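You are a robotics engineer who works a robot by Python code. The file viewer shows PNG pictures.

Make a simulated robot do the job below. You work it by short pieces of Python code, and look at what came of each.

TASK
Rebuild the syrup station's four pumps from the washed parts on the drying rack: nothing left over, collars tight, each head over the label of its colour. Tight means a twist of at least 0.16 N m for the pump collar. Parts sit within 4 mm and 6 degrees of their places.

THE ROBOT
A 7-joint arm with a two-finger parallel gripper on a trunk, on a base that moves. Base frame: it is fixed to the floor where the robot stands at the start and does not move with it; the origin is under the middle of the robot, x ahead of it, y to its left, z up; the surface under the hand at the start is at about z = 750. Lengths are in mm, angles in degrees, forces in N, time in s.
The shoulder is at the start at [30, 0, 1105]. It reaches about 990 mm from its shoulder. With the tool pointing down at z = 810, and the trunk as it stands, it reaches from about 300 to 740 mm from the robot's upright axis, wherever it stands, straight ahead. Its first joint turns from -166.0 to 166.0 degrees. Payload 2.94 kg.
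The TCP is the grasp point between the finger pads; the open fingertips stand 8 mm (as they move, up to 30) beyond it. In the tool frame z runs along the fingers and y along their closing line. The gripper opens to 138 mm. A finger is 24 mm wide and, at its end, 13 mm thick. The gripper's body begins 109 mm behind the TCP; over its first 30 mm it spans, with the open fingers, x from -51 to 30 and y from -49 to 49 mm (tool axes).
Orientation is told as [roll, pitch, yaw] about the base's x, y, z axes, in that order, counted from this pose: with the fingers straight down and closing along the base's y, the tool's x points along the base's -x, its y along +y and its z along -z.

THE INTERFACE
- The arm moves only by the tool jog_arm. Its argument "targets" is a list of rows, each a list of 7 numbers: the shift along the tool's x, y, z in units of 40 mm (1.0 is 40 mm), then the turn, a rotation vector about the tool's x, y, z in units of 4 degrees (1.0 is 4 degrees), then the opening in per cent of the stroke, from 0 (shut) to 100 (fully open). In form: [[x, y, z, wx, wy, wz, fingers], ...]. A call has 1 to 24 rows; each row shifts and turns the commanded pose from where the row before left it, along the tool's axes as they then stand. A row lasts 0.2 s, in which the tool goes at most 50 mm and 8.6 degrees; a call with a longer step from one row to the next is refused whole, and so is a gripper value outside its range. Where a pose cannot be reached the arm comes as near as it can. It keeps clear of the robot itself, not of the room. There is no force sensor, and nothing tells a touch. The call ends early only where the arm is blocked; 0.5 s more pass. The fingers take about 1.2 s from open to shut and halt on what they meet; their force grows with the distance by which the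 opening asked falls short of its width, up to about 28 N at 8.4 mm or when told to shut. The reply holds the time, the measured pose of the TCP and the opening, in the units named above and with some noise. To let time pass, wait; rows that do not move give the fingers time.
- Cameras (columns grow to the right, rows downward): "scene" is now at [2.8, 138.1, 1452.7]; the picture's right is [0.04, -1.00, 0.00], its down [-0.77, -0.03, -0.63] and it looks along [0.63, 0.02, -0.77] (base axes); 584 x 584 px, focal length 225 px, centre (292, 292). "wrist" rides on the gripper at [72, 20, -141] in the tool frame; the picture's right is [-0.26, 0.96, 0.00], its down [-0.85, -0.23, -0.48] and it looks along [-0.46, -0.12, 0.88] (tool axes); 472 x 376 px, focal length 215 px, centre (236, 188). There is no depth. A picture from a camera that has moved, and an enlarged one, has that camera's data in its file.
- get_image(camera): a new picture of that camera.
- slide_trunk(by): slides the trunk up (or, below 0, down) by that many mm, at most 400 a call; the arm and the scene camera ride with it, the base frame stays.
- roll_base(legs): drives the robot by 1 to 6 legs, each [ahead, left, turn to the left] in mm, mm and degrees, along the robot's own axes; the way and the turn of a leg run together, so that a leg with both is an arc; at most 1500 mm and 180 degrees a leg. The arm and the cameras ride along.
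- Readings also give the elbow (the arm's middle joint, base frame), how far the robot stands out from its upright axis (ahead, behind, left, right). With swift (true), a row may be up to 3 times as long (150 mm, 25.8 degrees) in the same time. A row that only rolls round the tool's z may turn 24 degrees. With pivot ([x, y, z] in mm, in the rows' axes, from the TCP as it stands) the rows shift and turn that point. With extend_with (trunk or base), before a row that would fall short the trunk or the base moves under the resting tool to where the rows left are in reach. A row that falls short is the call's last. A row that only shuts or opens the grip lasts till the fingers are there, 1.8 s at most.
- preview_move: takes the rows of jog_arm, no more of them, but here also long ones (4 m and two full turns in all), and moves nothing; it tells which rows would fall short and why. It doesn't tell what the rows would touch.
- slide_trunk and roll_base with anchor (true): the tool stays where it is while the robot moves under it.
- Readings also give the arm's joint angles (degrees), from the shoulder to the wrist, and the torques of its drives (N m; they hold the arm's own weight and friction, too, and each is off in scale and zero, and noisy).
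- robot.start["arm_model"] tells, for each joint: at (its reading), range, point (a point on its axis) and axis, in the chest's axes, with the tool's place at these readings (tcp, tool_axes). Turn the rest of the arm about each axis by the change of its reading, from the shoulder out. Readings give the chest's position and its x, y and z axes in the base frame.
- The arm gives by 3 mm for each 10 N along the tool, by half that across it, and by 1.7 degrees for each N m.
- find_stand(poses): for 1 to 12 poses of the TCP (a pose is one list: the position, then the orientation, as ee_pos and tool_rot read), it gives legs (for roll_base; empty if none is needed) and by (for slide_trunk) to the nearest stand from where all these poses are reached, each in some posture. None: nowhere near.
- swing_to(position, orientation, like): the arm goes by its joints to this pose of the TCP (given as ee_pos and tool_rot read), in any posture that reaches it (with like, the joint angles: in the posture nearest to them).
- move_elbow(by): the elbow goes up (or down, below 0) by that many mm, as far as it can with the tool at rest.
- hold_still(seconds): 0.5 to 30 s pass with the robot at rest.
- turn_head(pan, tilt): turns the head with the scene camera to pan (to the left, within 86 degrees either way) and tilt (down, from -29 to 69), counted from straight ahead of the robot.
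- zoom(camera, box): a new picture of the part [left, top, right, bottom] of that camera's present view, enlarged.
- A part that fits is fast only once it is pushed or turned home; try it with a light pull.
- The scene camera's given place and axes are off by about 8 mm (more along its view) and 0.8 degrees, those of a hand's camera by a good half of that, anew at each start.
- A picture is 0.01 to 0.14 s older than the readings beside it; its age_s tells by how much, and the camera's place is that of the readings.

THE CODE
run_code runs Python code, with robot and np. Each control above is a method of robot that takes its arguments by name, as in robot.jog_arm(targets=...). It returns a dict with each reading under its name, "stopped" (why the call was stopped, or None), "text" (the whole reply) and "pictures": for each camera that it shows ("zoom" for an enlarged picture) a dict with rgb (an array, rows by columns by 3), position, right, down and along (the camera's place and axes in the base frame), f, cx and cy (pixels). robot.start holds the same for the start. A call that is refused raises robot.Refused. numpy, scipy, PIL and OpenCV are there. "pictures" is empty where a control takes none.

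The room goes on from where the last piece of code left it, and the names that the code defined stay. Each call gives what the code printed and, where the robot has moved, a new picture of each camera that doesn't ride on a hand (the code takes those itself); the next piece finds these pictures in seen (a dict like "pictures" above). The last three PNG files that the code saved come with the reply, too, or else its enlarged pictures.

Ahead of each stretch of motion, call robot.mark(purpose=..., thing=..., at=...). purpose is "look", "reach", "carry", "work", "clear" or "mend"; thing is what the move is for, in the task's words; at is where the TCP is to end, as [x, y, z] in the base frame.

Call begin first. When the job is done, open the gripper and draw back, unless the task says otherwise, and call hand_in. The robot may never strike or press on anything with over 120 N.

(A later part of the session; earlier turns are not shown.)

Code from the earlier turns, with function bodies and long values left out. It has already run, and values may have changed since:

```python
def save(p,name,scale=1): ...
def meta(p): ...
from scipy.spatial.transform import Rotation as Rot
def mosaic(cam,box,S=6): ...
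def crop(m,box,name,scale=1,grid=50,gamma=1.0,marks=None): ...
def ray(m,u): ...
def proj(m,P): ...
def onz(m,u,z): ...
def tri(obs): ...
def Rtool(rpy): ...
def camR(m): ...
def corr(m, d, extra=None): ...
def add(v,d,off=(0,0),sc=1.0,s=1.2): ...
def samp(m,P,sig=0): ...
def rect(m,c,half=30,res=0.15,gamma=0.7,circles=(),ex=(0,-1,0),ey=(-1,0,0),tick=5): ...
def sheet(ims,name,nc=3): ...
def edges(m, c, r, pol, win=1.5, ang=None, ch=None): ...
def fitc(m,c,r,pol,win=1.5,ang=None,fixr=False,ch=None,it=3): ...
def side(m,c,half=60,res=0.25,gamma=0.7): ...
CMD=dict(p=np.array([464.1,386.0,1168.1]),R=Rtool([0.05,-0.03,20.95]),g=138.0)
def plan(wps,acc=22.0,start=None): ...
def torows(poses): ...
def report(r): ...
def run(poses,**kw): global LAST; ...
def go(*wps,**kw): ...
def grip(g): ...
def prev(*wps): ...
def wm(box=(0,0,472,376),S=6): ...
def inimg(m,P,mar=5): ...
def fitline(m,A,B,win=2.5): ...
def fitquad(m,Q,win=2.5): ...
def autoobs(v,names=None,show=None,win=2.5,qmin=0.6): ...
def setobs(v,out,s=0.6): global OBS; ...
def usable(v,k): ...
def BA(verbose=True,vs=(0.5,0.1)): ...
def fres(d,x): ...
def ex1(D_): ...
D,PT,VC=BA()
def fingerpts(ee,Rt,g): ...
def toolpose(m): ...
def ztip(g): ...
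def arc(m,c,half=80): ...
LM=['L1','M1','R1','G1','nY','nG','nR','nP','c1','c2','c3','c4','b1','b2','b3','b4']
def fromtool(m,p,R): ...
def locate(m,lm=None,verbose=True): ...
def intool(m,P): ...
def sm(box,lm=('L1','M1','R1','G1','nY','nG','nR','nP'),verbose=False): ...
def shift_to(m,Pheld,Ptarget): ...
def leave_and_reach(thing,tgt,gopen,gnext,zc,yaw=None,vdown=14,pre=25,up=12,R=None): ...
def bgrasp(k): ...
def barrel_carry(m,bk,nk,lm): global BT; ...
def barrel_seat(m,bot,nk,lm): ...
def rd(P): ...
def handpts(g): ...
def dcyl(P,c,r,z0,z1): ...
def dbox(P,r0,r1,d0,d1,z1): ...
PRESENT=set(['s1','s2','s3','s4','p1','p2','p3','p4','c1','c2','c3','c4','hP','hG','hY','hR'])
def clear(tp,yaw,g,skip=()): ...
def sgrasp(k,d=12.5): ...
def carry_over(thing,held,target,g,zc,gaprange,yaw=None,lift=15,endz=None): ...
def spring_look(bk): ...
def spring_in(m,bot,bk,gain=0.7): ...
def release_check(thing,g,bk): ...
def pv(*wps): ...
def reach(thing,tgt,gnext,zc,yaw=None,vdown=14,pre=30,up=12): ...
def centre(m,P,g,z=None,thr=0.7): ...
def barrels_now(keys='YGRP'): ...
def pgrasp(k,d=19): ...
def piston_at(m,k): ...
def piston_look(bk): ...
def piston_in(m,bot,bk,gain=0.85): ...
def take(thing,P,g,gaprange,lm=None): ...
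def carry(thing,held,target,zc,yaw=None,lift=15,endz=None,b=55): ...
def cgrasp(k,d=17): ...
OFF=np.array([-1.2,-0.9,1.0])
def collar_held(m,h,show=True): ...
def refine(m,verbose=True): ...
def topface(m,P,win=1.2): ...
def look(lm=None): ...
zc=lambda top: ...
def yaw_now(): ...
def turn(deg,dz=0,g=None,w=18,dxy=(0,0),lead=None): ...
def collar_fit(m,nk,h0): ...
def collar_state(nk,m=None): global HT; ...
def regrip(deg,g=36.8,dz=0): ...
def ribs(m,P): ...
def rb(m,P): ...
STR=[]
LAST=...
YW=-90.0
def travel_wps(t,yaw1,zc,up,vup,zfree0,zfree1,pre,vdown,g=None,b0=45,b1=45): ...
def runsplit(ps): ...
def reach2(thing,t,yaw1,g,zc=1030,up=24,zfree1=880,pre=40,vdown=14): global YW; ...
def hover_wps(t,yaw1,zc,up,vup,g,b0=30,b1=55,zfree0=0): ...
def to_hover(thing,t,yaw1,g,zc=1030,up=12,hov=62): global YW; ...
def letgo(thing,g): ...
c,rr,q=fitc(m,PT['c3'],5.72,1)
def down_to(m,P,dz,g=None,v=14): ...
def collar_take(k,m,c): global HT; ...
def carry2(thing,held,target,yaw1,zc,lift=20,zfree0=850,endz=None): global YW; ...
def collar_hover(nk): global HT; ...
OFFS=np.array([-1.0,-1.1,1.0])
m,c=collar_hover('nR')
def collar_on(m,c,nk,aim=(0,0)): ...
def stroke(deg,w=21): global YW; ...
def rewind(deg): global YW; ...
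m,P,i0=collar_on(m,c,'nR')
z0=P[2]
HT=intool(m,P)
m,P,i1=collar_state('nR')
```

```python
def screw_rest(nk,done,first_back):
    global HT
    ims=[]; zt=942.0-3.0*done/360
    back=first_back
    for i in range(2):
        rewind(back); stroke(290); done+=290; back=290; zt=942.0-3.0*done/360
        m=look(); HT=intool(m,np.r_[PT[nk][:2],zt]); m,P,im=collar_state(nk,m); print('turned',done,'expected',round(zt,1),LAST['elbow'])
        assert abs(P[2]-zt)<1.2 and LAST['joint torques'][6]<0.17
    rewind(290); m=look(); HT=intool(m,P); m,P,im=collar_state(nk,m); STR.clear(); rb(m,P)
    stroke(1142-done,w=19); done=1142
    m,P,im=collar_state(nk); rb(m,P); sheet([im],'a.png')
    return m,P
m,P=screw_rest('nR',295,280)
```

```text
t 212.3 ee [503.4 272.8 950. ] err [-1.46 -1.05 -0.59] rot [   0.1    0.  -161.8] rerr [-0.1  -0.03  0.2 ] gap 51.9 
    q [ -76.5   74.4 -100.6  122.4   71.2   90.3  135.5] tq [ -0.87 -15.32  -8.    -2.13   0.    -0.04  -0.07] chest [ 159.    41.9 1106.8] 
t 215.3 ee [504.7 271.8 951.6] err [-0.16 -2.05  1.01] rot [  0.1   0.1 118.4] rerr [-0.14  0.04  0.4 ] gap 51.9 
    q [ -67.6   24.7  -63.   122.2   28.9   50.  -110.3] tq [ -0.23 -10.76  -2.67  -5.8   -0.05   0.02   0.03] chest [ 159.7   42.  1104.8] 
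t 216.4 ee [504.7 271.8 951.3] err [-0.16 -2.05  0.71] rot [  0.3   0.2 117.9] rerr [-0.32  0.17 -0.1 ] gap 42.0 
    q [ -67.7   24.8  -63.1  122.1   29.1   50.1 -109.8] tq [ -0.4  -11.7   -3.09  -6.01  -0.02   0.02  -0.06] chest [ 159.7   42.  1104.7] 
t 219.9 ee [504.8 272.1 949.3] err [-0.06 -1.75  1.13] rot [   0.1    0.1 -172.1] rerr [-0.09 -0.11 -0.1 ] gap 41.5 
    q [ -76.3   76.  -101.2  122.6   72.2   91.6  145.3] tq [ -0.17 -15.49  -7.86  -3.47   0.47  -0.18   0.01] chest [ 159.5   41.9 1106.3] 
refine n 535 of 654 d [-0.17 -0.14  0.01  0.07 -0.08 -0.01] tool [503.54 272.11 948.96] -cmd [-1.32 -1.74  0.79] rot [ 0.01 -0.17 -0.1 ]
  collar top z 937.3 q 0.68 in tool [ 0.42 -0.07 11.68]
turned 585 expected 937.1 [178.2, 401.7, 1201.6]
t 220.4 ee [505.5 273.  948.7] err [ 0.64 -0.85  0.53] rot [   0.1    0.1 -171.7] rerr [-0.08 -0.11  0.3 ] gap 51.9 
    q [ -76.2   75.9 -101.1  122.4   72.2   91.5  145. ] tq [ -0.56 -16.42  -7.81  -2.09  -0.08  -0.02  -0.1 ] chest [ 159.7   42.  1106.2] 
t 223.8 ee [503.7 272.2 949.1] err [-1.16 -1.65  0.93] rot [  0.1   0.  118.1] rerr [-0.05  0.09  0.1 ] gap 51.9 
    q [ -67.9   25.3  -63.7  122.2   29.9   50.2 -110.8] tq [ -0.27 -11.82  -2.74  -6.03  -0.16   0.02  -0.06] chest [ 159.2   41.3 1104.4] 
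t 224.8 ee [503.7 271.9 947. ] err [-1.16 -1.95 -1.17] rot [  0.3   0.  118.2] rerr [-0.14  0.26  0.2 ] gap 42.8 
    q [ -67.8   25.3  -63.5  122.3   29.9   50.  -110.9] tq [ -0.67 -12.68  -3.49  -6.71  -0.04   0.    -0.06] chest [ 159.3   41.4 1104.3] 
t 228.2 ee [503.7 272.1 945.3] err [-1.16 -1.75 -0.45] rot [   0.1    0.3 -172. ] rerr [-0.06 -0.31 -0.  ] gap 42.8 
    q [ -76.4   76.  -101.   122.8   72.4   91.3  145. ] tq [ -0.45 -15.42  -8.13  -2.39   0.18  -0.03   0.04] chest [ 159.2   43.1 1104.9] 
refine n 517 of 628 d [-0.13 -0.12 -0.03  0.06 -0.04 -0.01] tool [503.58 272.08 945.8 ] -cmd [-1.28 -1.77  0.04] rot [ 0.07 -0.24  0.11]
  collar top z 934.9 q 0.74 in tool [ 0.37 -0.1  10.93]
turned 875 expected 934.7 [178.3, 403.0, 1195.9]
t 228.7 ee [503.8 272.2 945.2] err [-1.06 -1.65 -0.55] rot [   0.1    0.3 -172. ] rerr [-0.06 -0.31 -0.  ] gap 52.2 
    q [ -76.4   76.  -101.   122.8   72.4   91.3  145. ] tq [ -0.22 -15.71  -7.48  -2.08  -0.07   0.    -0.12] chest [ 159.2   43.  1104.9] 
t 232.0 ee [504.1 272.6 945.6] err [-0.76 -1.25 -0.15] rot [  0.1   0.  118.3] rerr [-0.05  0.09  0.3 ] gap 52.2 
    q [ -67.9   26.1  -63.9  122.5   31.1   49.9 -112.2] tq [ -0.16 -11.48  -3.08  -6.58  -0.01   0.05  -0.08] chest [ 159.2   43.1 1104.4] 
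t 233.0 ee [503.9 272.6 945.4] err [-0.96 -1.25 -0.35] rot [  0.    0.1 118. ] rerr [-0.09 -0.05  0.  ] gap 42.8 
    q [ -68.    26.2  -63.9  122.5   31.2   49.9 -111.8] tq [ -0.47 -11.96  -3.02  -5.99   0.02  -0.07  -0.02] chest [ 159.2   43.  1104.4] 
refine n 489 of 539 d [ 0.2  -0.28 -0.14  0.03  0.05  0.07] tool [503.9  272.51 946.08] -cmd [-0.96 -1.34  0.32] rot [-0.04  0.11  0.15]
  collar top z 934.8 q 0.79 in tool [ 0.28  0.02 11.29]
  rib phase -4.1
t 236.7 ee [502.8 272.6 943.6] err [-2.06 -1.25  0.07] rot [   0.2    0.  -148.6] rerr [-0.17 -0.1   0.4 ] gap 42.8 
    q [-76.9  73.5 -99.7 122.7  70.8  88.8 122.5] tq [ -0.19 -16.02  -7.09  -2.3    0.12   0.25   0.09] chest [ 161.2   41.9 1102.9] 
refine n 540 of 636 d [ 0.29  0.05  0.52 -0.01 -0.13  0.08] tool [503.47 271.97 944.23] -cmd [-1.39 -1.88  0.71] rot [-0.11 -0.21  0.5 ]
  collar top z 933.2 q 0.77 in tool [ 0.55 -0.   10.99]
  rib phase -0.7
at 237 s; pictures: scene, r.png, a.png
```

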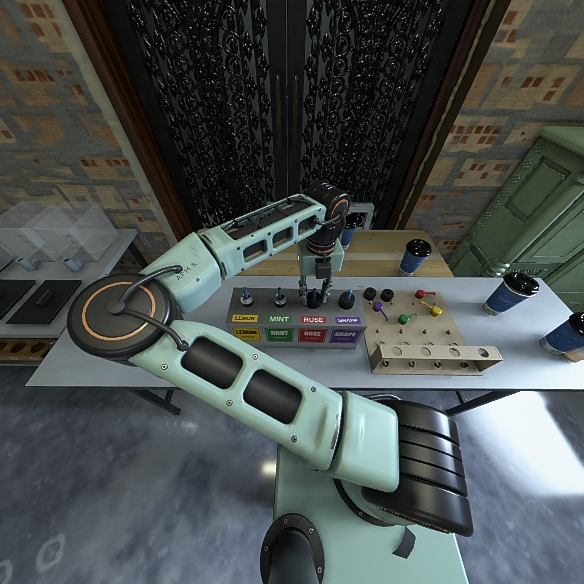

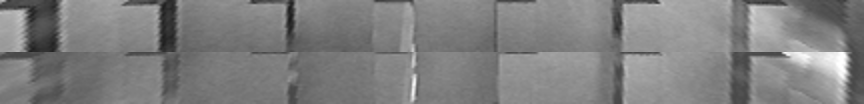

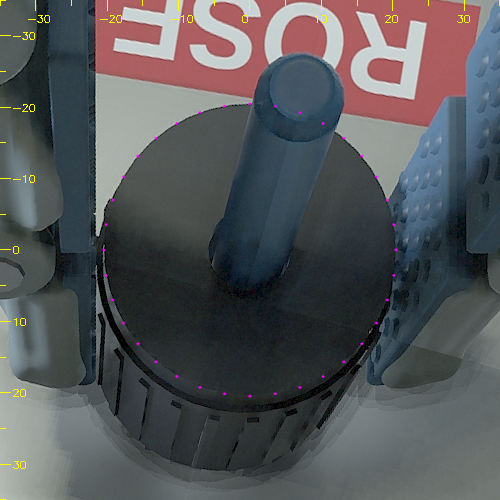

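```python
def tighten(nk,step=20,n=2):
    global YW
    for i in range(n):
        r=turn(step,dz=-0.05,w=8); YW-=step
        m,P,im=collar_state(nk); rb(m,P)
        if r['joint torques'][6]>0.24: break
    return m,P
m,P=tighten('nR',20,1)
```

```text
t 237.8 ee [503.  272.8 943.8] err [-1.86 -1.05  0.32] rot [   0.2    0.  -168.1] rerr [-0.2  -0.04  0.9 ] gap 42.8 
    q [ -76.4   75.7 -100.8  122.6   72.1   91.   141.3] tq [  0.21 -15.96  -7.83  -1.94   0.07   0.03   0.41] chest [ 161.1   42.  1103.2] 
refine n 504 of 602 d [-0.12 -0.1  -0.    0.06 -0.05 -0.01] tool [503.66 272.1  944.31] -cmd [-1.2  -1.75  0.83] rot [-0.07 -0.13  1.09]
  collar top z 933.1 q 0.80 in tool [ 0.32 -0.09 11.17]
  rib phase 1.9
at 238 s; pictures: scene, r.png
```

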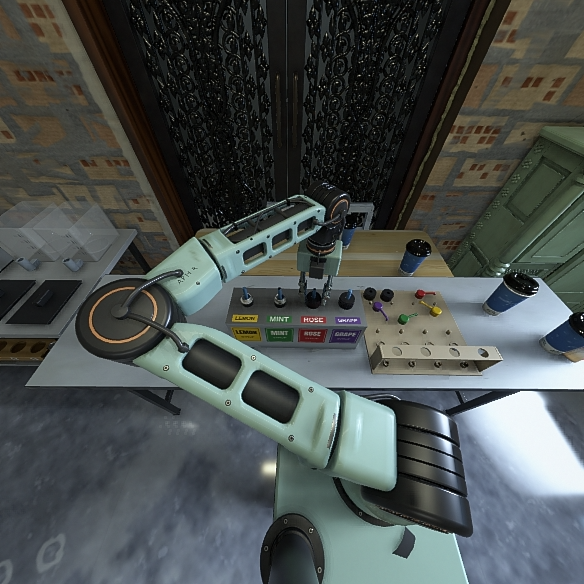

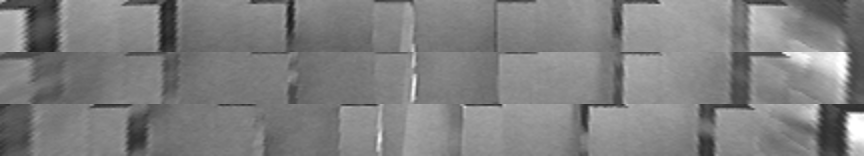

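```python
print(YW,yaw_now(),[(y,)+clear(cgrasp('c2'),y,55,['c2']) for y in (62,67,72,77,82)])
letgo('pump collar',55)
to_hover('pump collar',cgrasp('c2')-OFF,14,55,hov=170)
m=locate(wm(),['c1','G1','R1']); c,rr,q=fitc(m,PT['c2'],5.72,1); print(c-PT['c2'],rr,q)
crop(m,[600,400,2400,1800],'a.png',0.6,gamma=0.7)
```

```text
-169 -169.00000000000003 [(62, 10.2, 'c1'), (67, 10.8, 'hP'), (72, 10.9, 'hP'), (77, 10.5, 'hP'), (82, 9.8, 'hP')]
t 238.3 ee [503.  272.8 943.7] err [-1.86 -1.05  0.22] rot [   0.1    0.  -168.6] rerr [-0.1  -0.02  0.4 ] gap 54.9 
    q [ -76.4   75.8 -100.8  122.6   72.1   91.1  141.8] tq [ -0.32 -14.63  -7.78  -1.86   0.01   0.06  -0.01] chest [ 161.1   41.9 1103.2] 
rows 24
every row is in reach
t 243.6 ee [749.9  49.7 966.7] err [ 1.75 -2.23  0.06] rot [ 0.3 -0.2 14.1] rerr [ 0.34 -0.12  0.1 ] gap 54.9 
    q [-13.9  49.5 -58.8  83.3  43.5  71.6 -42.9] tq [ -0.87 -21.51  -5.79  -6.09  -0.15   0.12   0.01] chest [ 159.3   41.6 1104.8] 
elbow [436.6, 191.3, 1328.9]
locate ['c1'] rms 0.12 tool [748.65  51.17 967.09] -cmd [ 0.5  -0.76  0.45] rot [ 0.27 -0.14  0.13]
[-0.14 -0.15  0.  ] 5.760470912468121 0.7666666666666667
at 244 s; pictures: scene, a.png
```

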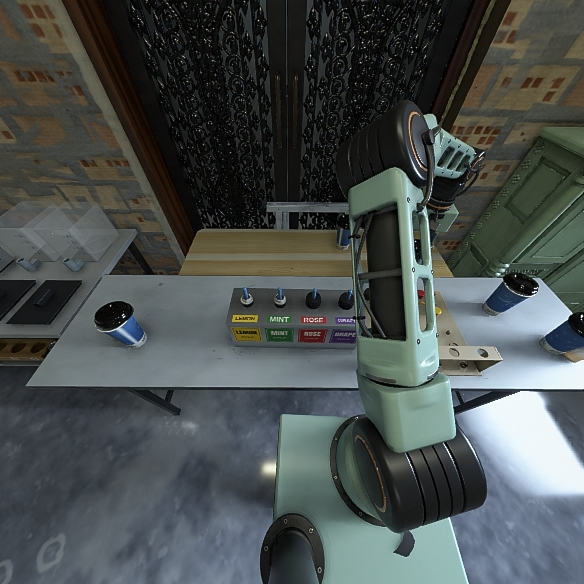

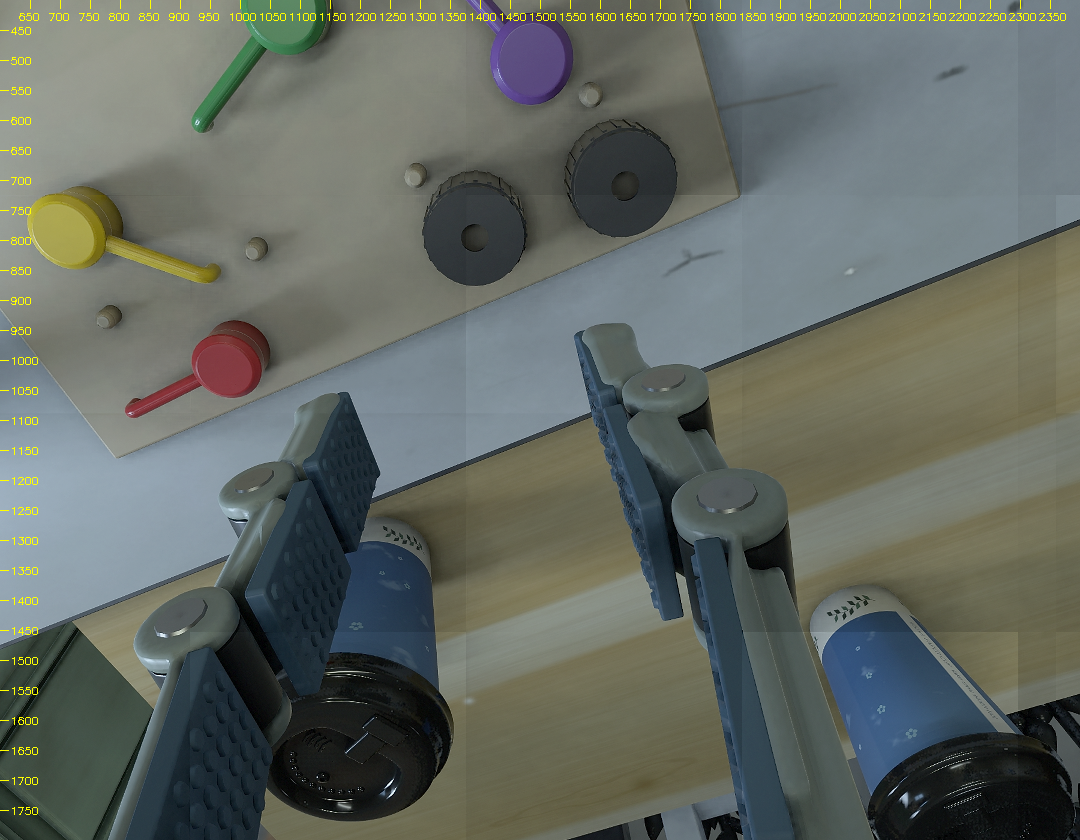

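```python
Wcup=m
def down_turn(m,P,dz,yaw1,zfree=845,v=14):
    global YW
    t=np.array(P)+[0,0,dz]-(0.5*(m['tp']-CMD['p'])+0.5*OFF)
    w_=[dict(p=[t[0],t[1],zfree],yaw=yaw1,w=8.4,v=32),dict(p=t+[0,0,20],v=24),dict(p=t,v=v)]
    assert pv(*w_); go(*w_); YW=yaw1
def collar_take2(k):
    global HT
    r=grip(36.8); assert 41<r['finger_gap']<45
    m=locate(wm(),[a for a in LM if a!=k])
    P=np.array([m['tp'][0],m['tp'][1],785.35]); c,c2=topface(m,P,win=1.8); c,c2=topface(m,c2,win=1.0); HT=intool(m,(c+c2)/2); print('held',HT)
    PRESENT.discard(k); LM.remove(k)
    return m
down_turn(m,c,12.3,70)
m=collar_take2('c2'); OFFS=np.array([-1.0,-1.5,0.6])
carry2('pump collar',HT,PT['nG']+[0.2,0.1,63],128,1045,endz=953)
m,c=collar_hover('nG')
```

```text
every row is in reach
t 246.1 ee [747.1  50.5 797.2] err [-0.06 -1.2   0.28] rot [-0.1  0.2 70.1] rerr [-0.22 -0.03  0.1 ] gap 54.9 
    q [ -4.   57.8 -38.4  87.4  42.8  50.3 -98.6] tq [ -0.23 -23.3   -4.16  -5.29  -0.01  -0.04  -0.1 ] chest [ 159.3   41.6 1104.9] 
t 247.1 ee [747.2  50.5 797. ] err [ 0.04 -1.2   0.08] rot [-0.1  0.2 70.1] rerr [-0.22 -0.03  0.1 ] gap 42.0 
    q [ -4.   57.8 -38.4  87.4  42.8  50.2 -98.7] tq [ -0.54 -23.68  -4.52  -5.34  -0.04   0.03  -0.03] chest [ 159.4   41.6 1104.9] 
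locate [] rms -1.00 tool [746.74  50.74 797.5 ] -cmd [-0.41 -0.96  0.58] rot [-0.18 -0.01  0.1 ]
rim [-0.38 -0.88  0.  ] 0.84 hole [-0.32 -0.87  0.  ] 0.8
rim [-0.04 -0.02  0.  ] 0.84 hole [0. 0. 0.] 0.8
held [ 0.91  0.04 12.15]
rows 20
every row is in reach
t 251.6 ee [467.1 360.9 988.9] err [-1.25 -2.45 -0.7 ] rot [  0.    0.3 128.1] rerr [-0.24 -0.18  0.1 ] gap 42.0 
    q [-57.9  16.2 -35.4 114.   11.3  53.2 -90.3] tq [ -0.71 -14.34  -1.19  -6.91  -0.11   0.03  -0.01] chest [ 160.3   40.7 1104.7] 
elbow [228.2, 172.9, 1442.8]
refine n 437 of 468 d [-0.12 -0.03  0.02  0.01 -0.03  0.03] tool [466.72 360.95 988.78] -cmd [-1.63 -2.4  -0.81] rot [-0.18 -0.16  0.18]
rim [ 0.04 -0.03  0.  ] 0.89 hole [-0.03  0.05  0.  ] 0.91
top-neck [-0.39 -0.82 61.59] HT [ 0.9   0.03 12.15]
at 252 s; pictures: scene, a.png
```

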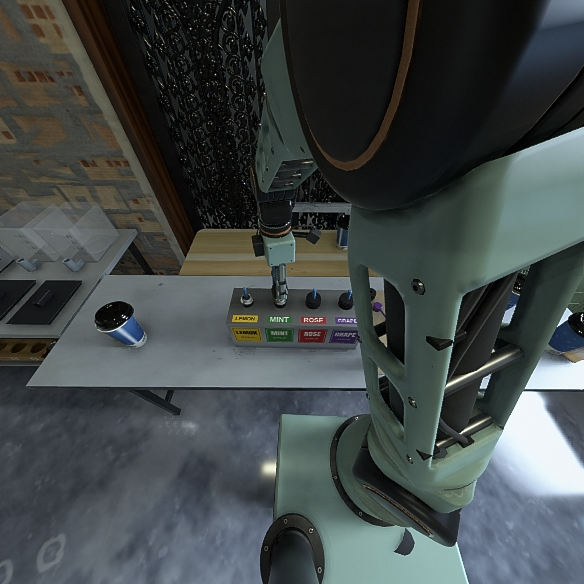

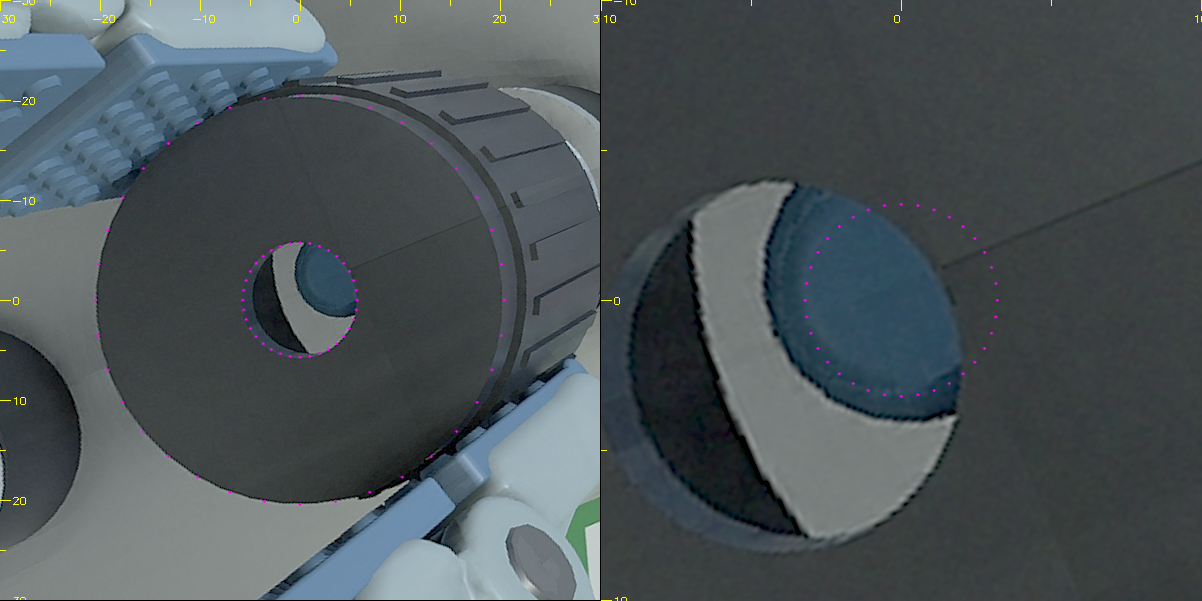

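```python
def pv_turn(deg,z):
    p=CMD['p'].copy(); p[2]=z; ps=[(p,CMD['R'],CMD['g'])]+[(p,Rot.from_euler('z',-a,degrees=True).as_matrix()@CMD['R'],CMD['g']) for a in np.linspace(0,deg,17)[1:]]
    r=robot.preview_move(targets=torows(ps)); print(deg,r['text'],{k:v for k,v in r.items() if k not in('text','pictures')})
for d in (250,270,295): pv_turn(d,953)
```

```text
250 every row is in reach {'stopped': None, 'every row is in reach': ''}
270 every row is in reach {'stopped': None, 'every row is in reach': ''}
295 every row is in reach {'stopped': None, 'every row is in reach': ''}
at 252 s; pictures: scene
```

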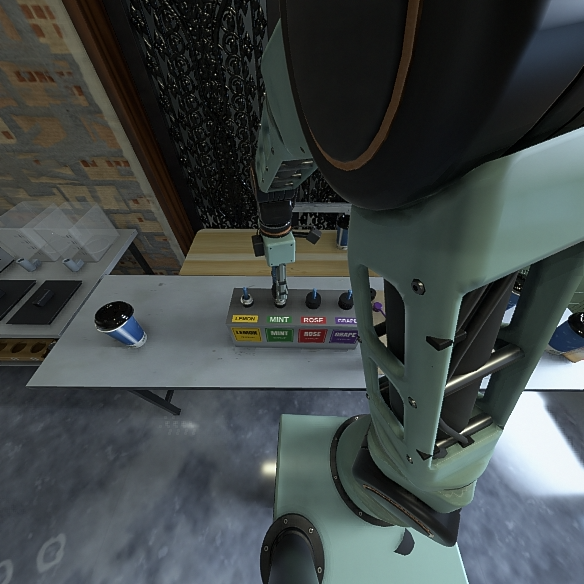

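```python
m,P,i0=collar_on(m,c,'nG',(0.2,0.1)); z0=P[2]; HT=intool(m,P); print(LAST['elbow'])
assert 940.5<z0<944
pv_turn(295,CMD['p'][2])
robot.mark(purpose='work',thing='pump collar',at=[float(a) for a in CMD['p']-[0,0,9]])
stroke(295,w=19); m,P,i1=collar_state('nG'); print('went down',z0-P[2],LAST['elbow'])
sheet([i0,i1],'a.png')
```

```text
t 253.1 ee [467.2 363.4 954.7] err [-1.62 -0.69  2.65] rot [  0.    0.3 128. ] rerr [-0.24 -0.18  0.  ] gap 41.7 
    q [-55.8  19.8 -33.4 115.9  14.   48.3 -92.5] tq [ -1.16 -11.42  -0.19  -5.04   0.25  -0.17   0.03] chest [ 160.    40.2 1104.9] 
refine n 416 of 443 d [-0.45 -1.28  1.26  0.   -0.02  0.08] tool [466.97 361.85 954.89] -cmd [-1.85 -2.24  2.84] rot [-0.18 -0.18  0.16]
  collar top z 942.0 q 0.80 in tool [ 1.04 -0.03 12.94]
[237.4, 192.0, 1434.5]
295 every row is in reach {'stopped': None, 'every row is in reach': ''}
t 257.0 ee [466.5 361.  952.1] err [-2.32 -3.09  2.51] rot [  -0.1   -0.4 -166.6] rerr [0.01 0.41 0.4 ] gap 41.7 
    q [-87.2  60.1 -90.  116.   62.6  77.7 161.8] tq [ -0.69 -12.92  -5.7   -4.     0.89  -0.82   0.06] chest [ 158.1   41.6 1105.5] 
refine n 454 of 539 d [-0.08 -0.16  0.23  0.12  0.05  0.05] tool [466.89 360.58 951.95] -cmd [-1.93 -3.51  2.36] rot [0.09 0.35 0.56]
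  collar top z 939.6 q 0.80 in tool [ 0.93 -0.2  12.33]
went down 2.3413084278787437 [125.0, 358.6, 1284.3]
at 257 s; pictures: scene, a.png
```

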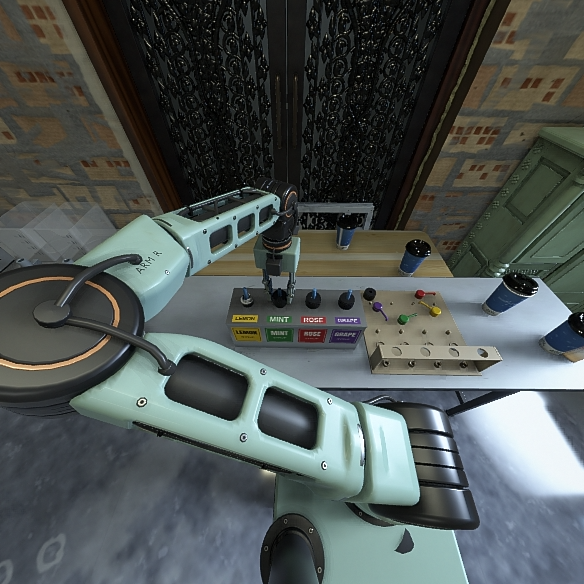

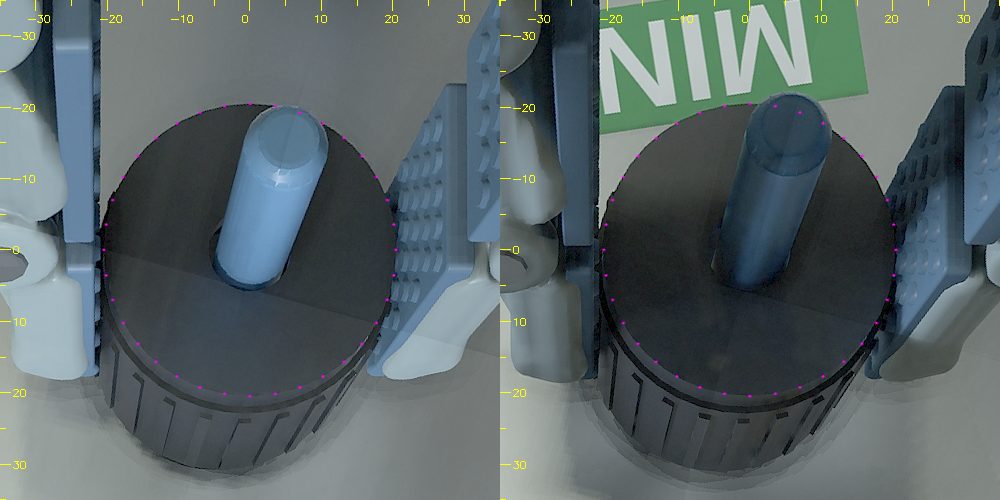

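```python
def rewind(deg,xy=None):
    global YW
    lead=[(CMD['p'].copy(),CMD['R'].copy(),52)]
    p=CMD['p'].copy(); R=CMD['R'].copy()
    if xy is not None:
        p=np.r_[xy,p[2]+0.5]; lead.append((p,Rot.from_euler('z',6,degrees=True).as_matrix()@R,52)); a0=6
    else: a0=0
    n=int(np.ceil((deg-a0)/23.5))+1; wt=np.ones(n); wt[0]=0.6; wt[-1]=0.4; f=a0+(deg-a0)*np.cumsum(wt)/wt.sum()
    ps=lead+[(p,Rot.from_euler('z',a,degrees=True).as_matrix()@R,52) for a in f]
    run(ps); YW+=deg; grip(36.8)
def screw_rest(nk,done,first_back,total=1158,xy=None):
    global HT
    back=first_back
    for i in range(2):
        rewind(back,xy if i==0 else None); stroke(290); done+=290; back=290; zt=942.0-3.0*done/360
        m=look(); HT=intool(m,np.r_[PT[nk][:2],zt]); m,P,im=collar_state(nk,m); print('turned',done,'expected',round(zt,1),LAST['elbow'])
        assert abs(P[2]-zt)<1.2 and LAST['joint torques'][6]<0.17
    rewind(300); m=look(); HT=intool(m,P); m,P,im=collar_state(nk,m); STR.clear(); rb(m,P)
    stroke(total-done,w=19)
    m,P,im=collar_state(nk); rb(m,P); sheet([im],'a.png')
    return m,P
m,P=screw_rest('nG',295,293,xy=PT['nG'][:2]-[-1.3,-1.8])
```

```text
t 260.9 ee [469.7 360.3 948.7] err [ 0.72 -2.51 -1.39] rot [ -0.1   0.1 126.6] rerr [-0.02 -0.14  0.6 ] gap 52.1 
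    q [-55.8  20.3 -33.9 116.4  15.3  47.5 -92.4] tq [ -0.2  -14.29  -1.71  -6.91   0.05  -0.04   0.03] chest [ 159.9   40.9 1103.9] 
t 261.4 ee [469.5 360.1 948.7] err [ 0.52 -2.71 -1.39] rot [  0.   -0.1 126. ] rerr [0.08 0.06 0.  ] gap 42.4 
    q [-55.9  20.3 -34.  116.4  15.3  47.6 -92. ] tq [ -0.3  -15.24  -1.6   -6.77  -0.05  -0.23  -0.03] chest [ 159.8   40.8 1103.9] 
t 264.8 ee [467.9 361.4 946.6] err [-1.08 -1.41 -1.08] rot [  -0.2    0.2 -163.9] rerr [ 0.25 -0.14  0.1 ] gap 42.4 
    q [-87.4  60.  -89.4 116.6  63.   76.5 158.9] tq [ -0.19 -14.97  -6.53  -3.84   0.06  -0.06  -0.03] chest [ 159.8   40.8 1103.7] 
refine n 467 of 537 d [-0.26 -0.15 -0.13  0.02 -0.05  0.04] tool [468.   360.88 947.14] -cmd [-0.98 -1.93 -0.54] rot [ 0.21 -0.15  0.29]
  collar top z 937.2 q 0.82 in tool [-0.31 -0.18  9.92]
turned 585 expected 937.1 [123.3, 361.1, 1283.5]
t 268.5 ee [468.  361.6 946.5] err [-0.98 -1.21 -1.18] rot [ -0.2   0.1 126.5] rerr [ 0.04 -0.22  0.5 ] gap 51.9 
    q [-55.9  20.4 -33.8 116.6  15.3  47.1 -92.3] tq [ -0.54 -14.92  -1.68  -6.26  -0.04   0.09   0.  ] chest [ 159.9   40.9 1103.6] 
t 269.5 ee [467.7 361.2 946.6] err [-1.28 -1.61 -1.08] rot [ -0.1   0.1 126.5] rerr [-0.02 -0.14  0.5 ] gap 42.8 
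    q [-55.9  20.4 -33.9 116.6  15.3  47.1 -92.3] tq [ -0.09 -14.46  -1.69  -6.39   0.04   0.08  -0.1 ] chest [ 159.9   40.8 1103.6] 
t 272.9 ee [468.6 361.4 944.5] err [-0.38 -1.41 -0.76] rot [   0.1    0.  -163.6] rerr [-0.1  -0.03  0.4 ] gap 42.8 
    q [-87.2  59.9 -88.9 116.6  63.   76.3 158.8] tq [ -0.66 -14.01  -6.55  -3.85   0.01   0.11   0.  ] chest [ 159.9   40.7 1103.7] 
refine n 448 of 530 d [-0.24 -0.19 -0.07  0.05 -0.06  0.02] tool [468.01 360.91 944.72] -cmd [-0.96 -1.89 -0.54] rot [ 0.11 -0.03  0.45]
  collar top z 934.8 q 0.77 in tool [-0.31 -0.17  9.88]
turned 875 expected 934.7 [124.0, 360.8, 1283.6]
t 276.5 ee [468.7 362.1 942.2] err [-0.28 -0.71 -3.06] rot [  0.1   0.1 136.6] rerr [-0.14 -0.    0.6 ] gap 52.1 
    q [ -53.8   20.5  -31.6  116.6   14.5   46.6 -101.6] tq [ -0.76 -15.64  -1.55  -6.25  -0.09   0.11  -0.03] chest [ 160.    40.9 1103.9] 
t 277.4 ee [469.  361.8 943.1] err [ 0.02 -1.01 -2.16] rot [  0.1   0.1 136.6] rerr [-0.14 -0.    0.6 ] gap 42.9 
    q [ -53.9   20.5  -31.6  116.6   14.5   46.7 -101.6] tq [ -0.22 -15.22  -1.59  -6.75  -0.05   0.08  -0.04] chest [ 159.9   40.8 1103.9] 
refine n 445 of 484 d [-0.09  0.01  0.03 -0.   -0.01  0.03] tool [468.02 360.65 944.24] -cmd [-0.95 -2.15 -1.02] rot [-0.03 -0.03  0.63]
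  collar top z 934.7 q 0.68 in tool [-0.5  -0.02  9.57]
  rib phase -6.1
t 281.1 ee [468.1 362.3 941.1] err [-0.88 -0.51 -1.8 ] rot [   0.1   -0.2 -146.3] rerr [-0.19  0.11  0.7 ] gap 42.1 
    q [-86.9  57.7 -86.8 116.5  61.3  73.8 142.7] tq [ -0.17 -14.35  -6.54  -3.18  -0.07   0.19   0.41] chest [ 159.9   40.8 1103.6] 
refine n 526 of 646 d [-0.64 -0.47 -0.68 -0.06 -0.11  0.1 ] tool [468.02 361.34 941.33] -cmd [-0.95 -1.47 -1.57] rot [-0.12 -0.08  0.86]
  collar top z 933.3 q 0.77 in tool [-0.47  0.06  8.  ]
  rib phase 0.1
at 281 s; pictures: scene, r.png, a.png
```

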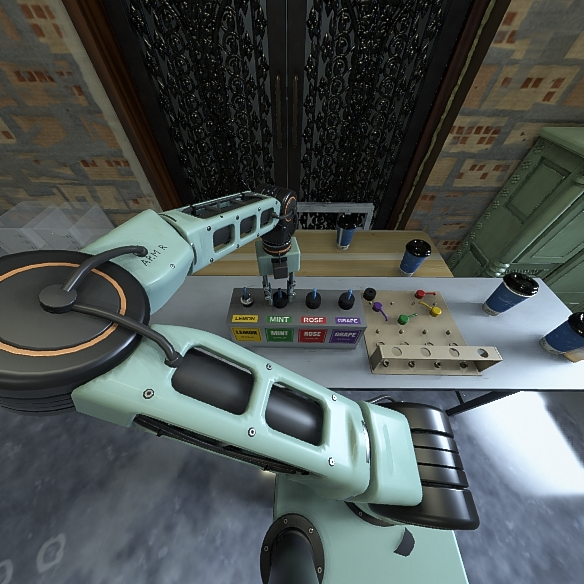

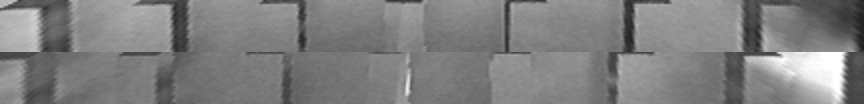

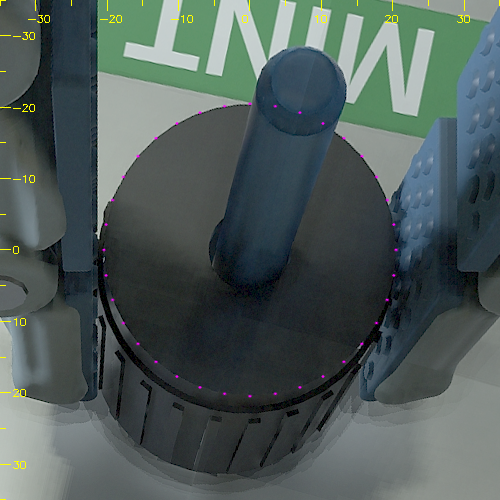

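```python
print(YW,[(y,)+clear(cgrasp('c1'),y,56,['c1']) for y in (10,22,30,40,50)])
letgo('pump collar',56); OFF=np.array([-0.7,-1.3,-0.3])
to_hover('pump collar',cgrasp('c1')-OFF,30,56,hov=90)
m=locate(wm(),['G1','R1']); c,rr,q=fitc(m,PT['c1'],5.72,1); print(c-PT['c1'],rr,q)
crop(m,[300,300,2400,1800],'a.png',0.6,gamma=0.7)
```

```text
-147 [(10, 22.5, 'station'), (22, 30.3, 'hP'), (30, 27.1, 'peg0'), (40, 21.9, 'peg0'), (50, 16.7, 'peg0')]
t 281.6 ee [467.7 362.3 939.6] err [-1.28 -0.51 -3.3 ] rot [   0.2   -0.1 -146.8] rerr [-0.22 -0.03  0.2 ] gap 55.8 
    q [-86.9  57.8 -86.8 116.7  61.5  73.6 143.1] tq [ -0.38 -15.09  -6.79  -3.83  -0.02   0.03   0.02] chest [ 159.9   40.8 1103.5] 
rows 23
every row is in reach
t 286.7 ee [728.3 113.6 885.6] err [ 0.35  0.19 -2.33] rot [ 0.3  0.1 30.6] rerr [0.21 0.24 0.6 ] gap 55.8 
    q [-11.2  45.9 -38.   90.9  32.8  55.  -47.2] tq [ -0.51 -21.4   -3.77  -6.33  -0.13   0.09  -0.12] chest [ 159.9   40.8 1103.8] 
elbow [433.4, 178.3, 1335.9]
locate [] rms -1.00 tool [727.61 112.75 886.22] -cmd [-0.34 -0.66 -1.72] rot [0.13 0.2  0.47]
[-0.15 -1.26  0.  ] 5.732848080953226 0.7583333333333333
at 287 s; pictures: scene, a.png
```

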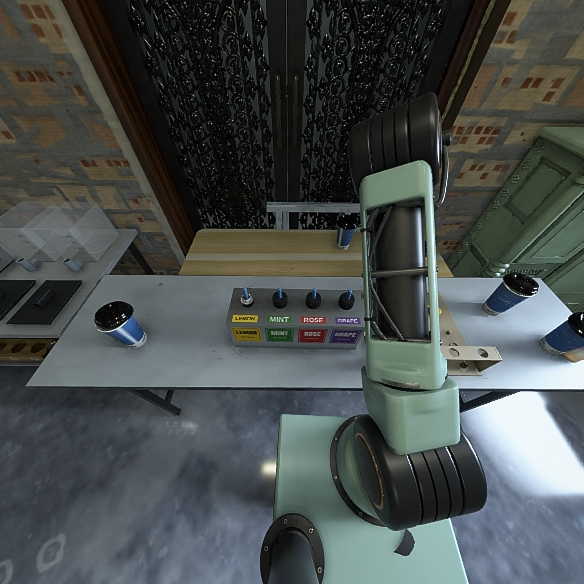

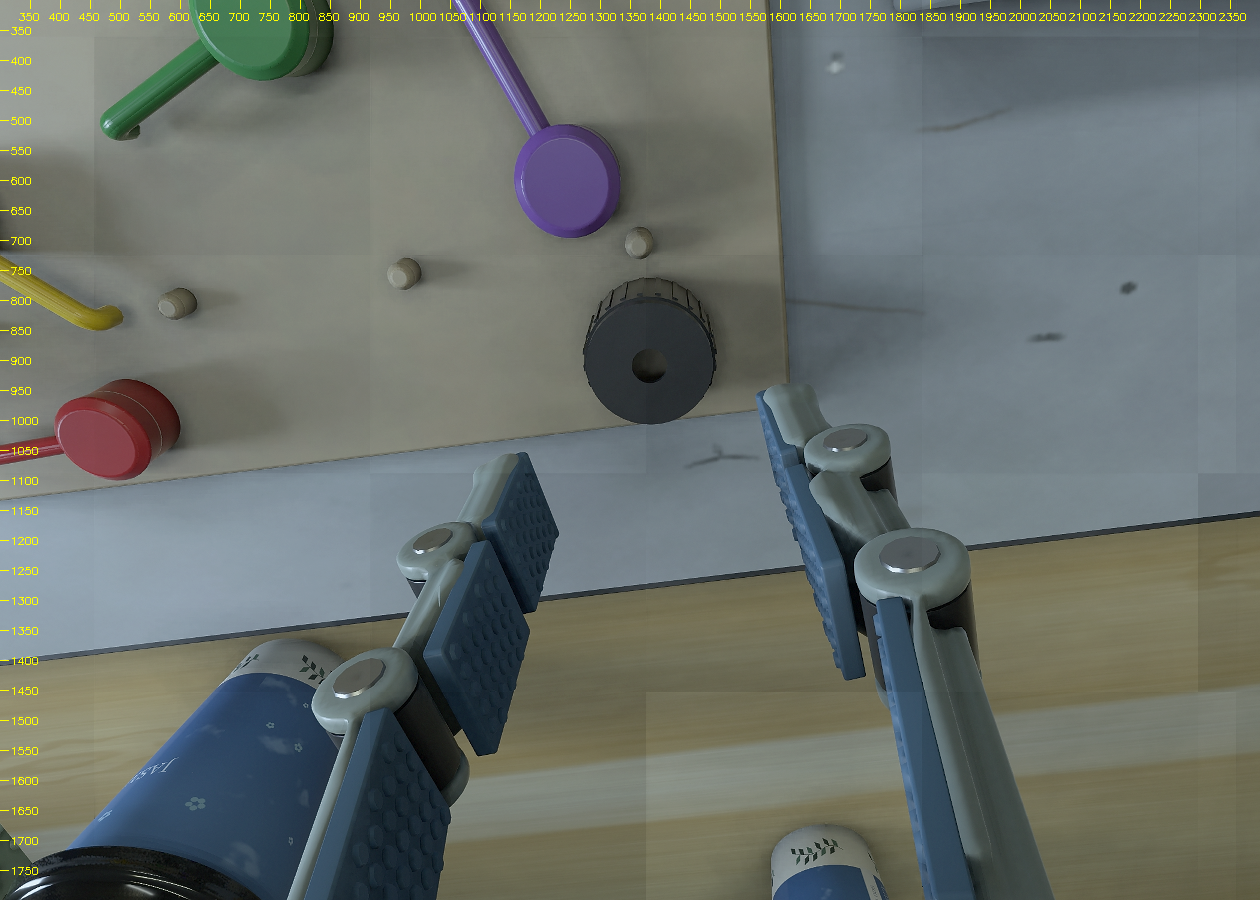

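```python
OFF=np.array([-0.3,-0.6,-2.2]); m=locate(wm(),['G1']); c,rr,q=fitc(m,PT['c1'],5.72,1); Wc1=m
down_to(m,c,12.3)
m=collar_take2('c1'); OFFS=np.array([-1.0,-1.0,-2.2])
carry2('pump collar',HT,PT['nY']+[-0.2,0.1,63],165,1047,endz=953)
m,c=collar_hover('nY'); pv_turn(290,955)
```

```text
locate [] rms -1.00 tool [727.81 113.1  885.27] -cmd [-0.14 -0.31 -2.67] rot [0.13 0.2  0.47]
t 288.2 ee [728.3 111.2 798.1] err [ 1.17 -0.23 -2.2 ] rot [ 0.2  0.1 30.3] rerr [0.12 0.19 0.3 ] gap 55.8 
    q [ -8.   54.2 -33.4  91.2  38.   46.6 -50.8] tq [ -0.85 -24.09  -3.92  -4.95  -0.02  -0.02   0.02] chest [ 160.1   41.2 1103.8] 
t 289.2 ee [728.3 111.3 798. ] err [ 1.17 -0.13 -2.3 ] rot [ 0.2  0.1 30.3] rerr [0.12 0.19 0.3 ] gap 42.7 
    q [ -8.   54.2 -33.4  91.3  38.   46.6 -50.8] tq [ -0.68 -23.22  -4.07  -5.22  -0.11   0.08  -0.04] chest [ 160.1   41.2 1103.8] 
locate [] rms -1.00 tool [727.54 111.14 797.95] -cmd [ 0.41 -0.29 -2.35] rot [0.08 0.15 0.3 ]
rim [-0.69 -0.32  0.  ] 0.96 hole [-0.7  -0.32  0.  ] 1.0
rim [0.01 0.   0.  ] 0.96 hole [ 0. -0.  0.] 1.0
held [ 0.75  0.04 12.6 ]
rows 22
every row is in reach
t 294.1 ee [429.6 449.3 990.2] err [-1.89 -1.78 -2.66] rot [ -0.2   0.  165.2] rerr [ 0.19 -0.05  0.2 ] gap 42.7 
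    q [ -44.3   20.1   -8.2  104.3    3.5   55.7 -109.7] tq [ -0.59 -18.    -0.24  -7.7   -0.07   0.08   0.07] chest [ 160.1   41.1 1104.1] 
elbow [256.8, 190.0, 1432.5]
refine n 400 of 418 d [-2.91 -1.26 -2.74  0.01  0.16  0.14] tool [429.28 448.44 990.34] -cmd [-2.21 -2.64 -2.52] rot [0.06 0.18 0.45]
rim [-0.04  0.07  0.  ] 0.92 hole [ 0.06 -0.04  0.  ] 0.98
top-neck [-1.43 -1.5  62.68] HT [ 0.75  0.03 12.6 ]
290 every row is in reach {'stopped': None, 'every row is in reach': ''}
at 294 s; pictures: scene, a.png
```

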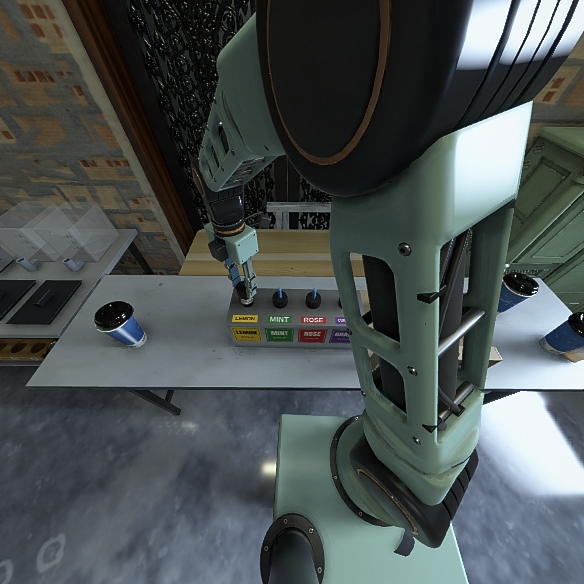

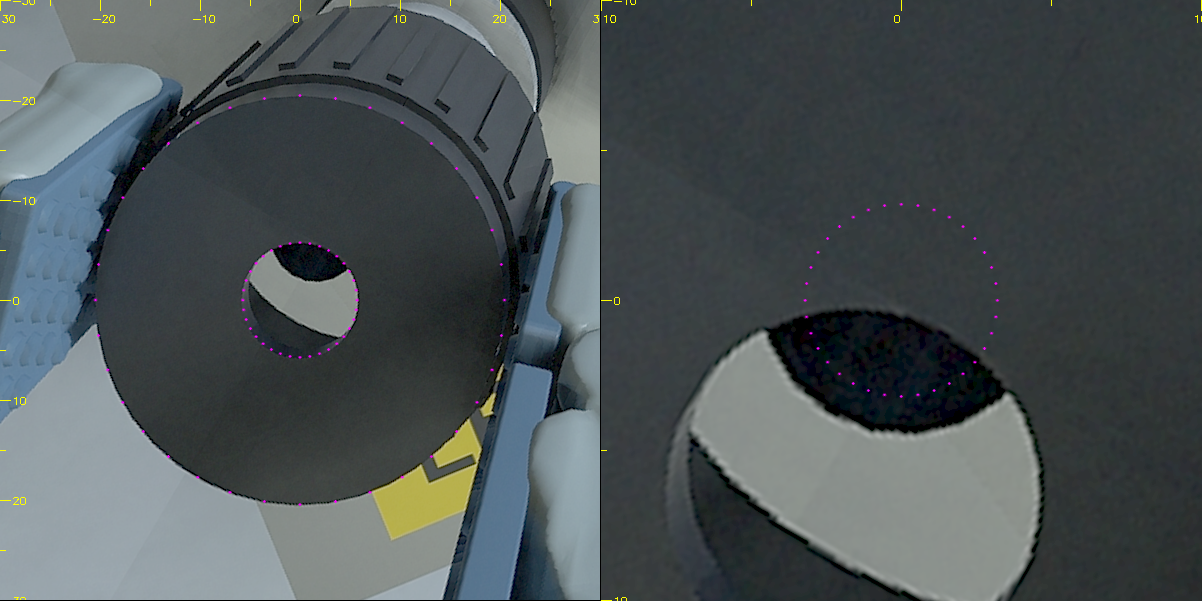

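```python
OFF=np.array([-1.5,-1.8,-2.3])
def collar_on(m,c,nk,aim=(0,0),oz=0.8):
    t=CMD['p']+0.8*np.r_[(PT[nk]+[aim[0],aim[1],0]-c)[:2],0]; zc=lambda top: top+HT[2]-oz
    go(dict(p=t+[0,0,-3],b=1.5,v=4),dict(p=[t[0],t[1],zc(964)],v=6),dict(p=[t[0],t[1],zc(950)],v=10),dict(p=[t[0],t[1],zc(940.7)],v=4))
    return collar_state(nk)
m,P,i0=collar_on(m,c,'nY',(-0.15,0.1),oz=-2.3); z0=P[2]; HT=intool(m,P); print(LAST['elbow'])
assert 940.5<z0<944
pv_turn(290,CMD['p'][2])
robot.mark(purpose='work',thing='pump collar',at=[float(a) for a in CMD['p']-[0,0,9]])
stroke(290,w=19); m,P,i1=collar_state('nY'); print('went down',z0-P[2],LAST['elbow'])
sheet([i0,i1],'a.png')
```

```text
t 295.7 ee [431.9 450.5 954.2] err [-0.61 -1.86 -1.4 ] rot [ -0.2   0.  165.2] rerr [ 0.19 -0.05  0.2 ] gap 42.7 
    q [ -43.6   23.4   -7.4  106.1    3.9   50.7 -110.1] tq [ -0.81 -17.55  -0.26  -5.88  -0.07   0.07   0.01] chest [ 160.1   41.2 1104.2] 
refine n 375 of 425 d [-0.06  0.01  0.03 -0.    0.07  0.05] tool [430.88 449.79 954.92] -cmd [-1.63 -2.57 -0.68] rot [0.08 0.1  0.42]
  collar top z 941.9 q 0.79 in tool [ 0.54 -0.07 12.98]
[266.5, 208.2, 1423.8]
290 every row is in reach {'stopped': None, 'every row is in reach': ''}
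t 299.4 ee [430.8 450.5 952.4] err [-1.71 -1.86 -0.78] rot [   0.2    0.1 -124.8] rerr [-0.03 -0.22  0.2 ] gap 42.7 
    q [-87.7  44.5 -70.  106.4  46.8  64.2 145.7] tq [ -1.77 -14.58  -4.52  -5.26   0.35   0.05   0.  ] chest [ 159.    42.6 1104.9] 
refine n 531 of 603 d [-0.53 -0.18 -0.06  0.01 -0.03  0.12] tool [430.9  449.27 952.2 ] -cmd [-1.61 -3.09 -0.98] rot [ 0.03 -0.23  0.47]
  collar top z 939.6 q 0.79 in tool [ 0.64  0.1  12.65]
went down 2.390353367755324 [136.9, 311.5, 1352.9]
at 299 s; pictures: scene, a.png
```

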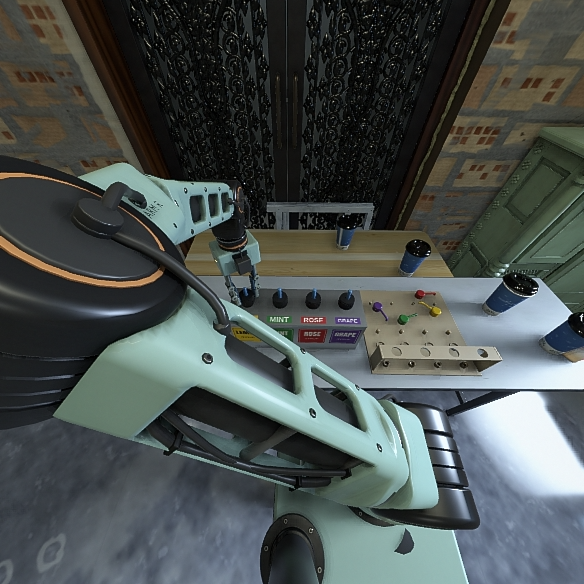

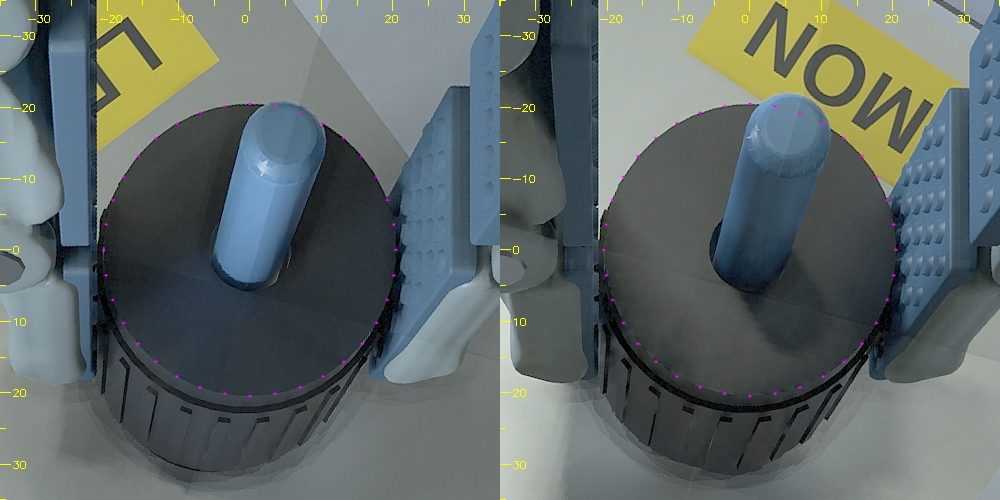

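```python
def screw_rest(nk,done,first_back,total=1158,xy=None,last_back=290):
    global HT
    back=first_back
    for i in range(2):
        rewind(back,xy if i==0 else None); stroke(290); done+=290; back=290; zt=942.0-3.0*done/360
        m=look(); HT=intool(m,np.r_[PT[nk][:2],zt]); m,P,im=collar_state(nk,m); print('turned',done,'expected',round(zt,1),LAST['elbow'])
        assert abs(P[2]-zt)<1.2 and LAST['joint torques'][6]<0.17
    rewind(last_back); m=look(); HT=intool(m,P); m,P,im=collar_state(nk,m); STR.clear(); rb(m,P)
    stroke(total-done,w=19)
    m,P,im=collar_state(nk); rb(m,P); sheet([im],'a.png')
    return m,P
m,P=screw_rest('nY',290,287,xy=PT['nY'][:2]-[-1.2,-2.0])
```

```text
t 303.0 ee [431.6 451.  950.7] err [-1.   -0.74 -2.98] rot [  0.1   0.2 162.7] rerr [-0.16 -0.16  0.7 ] gap 52.2 
    q [ -44.4   23.9   -8.3  106.3    4.    50.2 -107.4] tq [ -0.28 -19.01  -0.41  -7.43  -0.11   0.14   0.  ] chest [ 159.2   43.  1105. ] 
t 303.7 ee [431.7 451.2 950.9] err [-0.9  -0.54 -2.78] rot [  0.1   0.3 162.8] rerr [-0.19 -0.26  0.8 ] gap 42.3 
    q [ -44.4   23.9   -8.3  106.3    4.    50.2 -107.4] tq [ -0.94 -18.72  -0.04  -6.08   0.02   0.31   0.06] chest [ 159.2   43.  1105. ] 
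t 307.1 ee [431.7 450.2 948.2] err [-0.9  -1.54 -3.07] rot [   0.1    0.2 -127.9] rerr [ 0.1 -0.2  0.1] gap 42.3 
    q [-87.7  45.3 -70.3 106.6  47.9  64.3 148.1] tq [ -1.61 -15.36  -4.63  -4.2    0.01   0.54  -0.01] chest [ 159.2   42.9 1105.1] 
refine n 512 of 590 d [-0.45 -0.24 -0.34 -0.04 -0.05  0.09] tool [431.27 449.73 948.56] -cmd [-1.32 -2.01 -2.71] rot [ 0.06 -0.18  0.39]
  collar top z 937.1 q 0.79 in tool [ 0.06  0.07 11.41]
turned 580 expected 937.2 [135.4, 312.2, 1350.5]
t 310.7 ee [430.9 450.  948.4] err [-1.7  -1.74 -2.87] rot [ -0.1   0.  162.7] rerr [ 0.1  -0.03  0.7 ] gap 51.6 
    q [ -42.7   23.9   -6.3  106.6    3.2   49.7 -106.8] tq [ -0.62 -17.92  -0.07  -7.26  -0.01   0.09   0.01] chest [ 159.2   42.9 1104.4] 
t 311.5 ee [431.  449.9 947.4] err [-1.6  -1.84 -3.87] rot [ -0.2   0.  162.7] rerr [ 0.19 -0.06  0.7 ] gap 43.0 
    q [ -42.7   23.8   -6.3  106.6    3.2   49.5 -106.8] tq [ -0.86 -18.58  -0.29  -5.55   0.04   0.47   0.05] chest [ 159.3   43.1 1104.4] 
t 314.9 ee [431.4 449.3 945.9] err [-1.2  -2.44 -2.95] rot [  -0.2    0.2 -127.2] rerr [0.28 0.04 0.8 ] gap 43.0 
    q [-87.6  45.3 -70.1 106.9  48.2  64.  147.1] tq [ -1.62 -15.13  -4.57  -3.5   -0.14   0.48  -0.03] chest [ 159.2   42.9 1104.7] 
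refine n 541 of 589 d [-0.64 -0.31 -0.58 -0.09  0.03  0.15] tool [431.01 449.19 945.67] -cmd [-1.59 -2.55 -3.18] rot [ 0.18 -0.01  1.03]
  collar top z 934.7 q 0.79 in tool [ 0.65 -0.   10.96]
turned 870 expected 934.8 [133.0, 312.5, 1351.0]
t 318.5 ee [430.3 449.7 944.9] err [-2.3  -2.04 -3.95] rot [  0.1   0.3 162.8] rerr [-0.19 -0.26  0.8 ] gap 52.1 
    q [ -43.9   24.1   -7.6  106.8    3.8   49.2 -107.5] tq [ -0.33 -18.64  -0.77  -6.96  -0.13   0.    -0.04] chest [ 159.3   42.8 1104.3] 
t 319.8 ee [431.9 449.2 944.3] err [-0.7  -2.54 -4.55] rot [ -0.1  -0.1 162.6] rerr [0.13 0.06 0.6 ] gap 42.3 
    q [ -43.6   24.2   -7.5  106.6    4.2   49.3 -107.6] tq [ -0.2  -18.38  -1.48  -5.82  -0.54   0.4   -0.04] chest [ 159.4   43.  1104.4] 
refine n 346 of 392 d [-0.21  0.02 -0.14 -0.05  0.02  0.08] tool [431.12 449.73 945.33] -cmd [-1.47 -2.02 -3.52] rot [0.1  0.11 0.67]
  collar top z 934.7 q 0.79 in tool [ 0.28 -0.09 10.64]
  rib phase 2.8
t 323.8 ee [431.1 448.9 943.8] err [-1.5  -2.84 -2.65] rot [   0.1    0.1 -125.4] rerr [ 0.02 -0.14  0.6 ] gap 42.7 
    q [-87.5  45.  -69.6 107.   47.7  63.5 145.7] tq [ -0.96 -16.31  -4.74  -5.    -0.02   0.69   0.14] chest [ 159.6   42.8 1103.9] 
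refine n 561 of 603 d [-0.54 -0.23 -0.28 -0.03 -0.01  0.12] tool [430.68 448.83 943.8 ] -cmd [-1.92 -2.91 -2.65] rot [ 0.07 -0.12  0.71]
  collar top z 932.6 q 0.73 in tool [ 1.13  0.05 11.2 ]
  rib phase -5.9
at 324 s; pictures: scene, r.png, a.png
```

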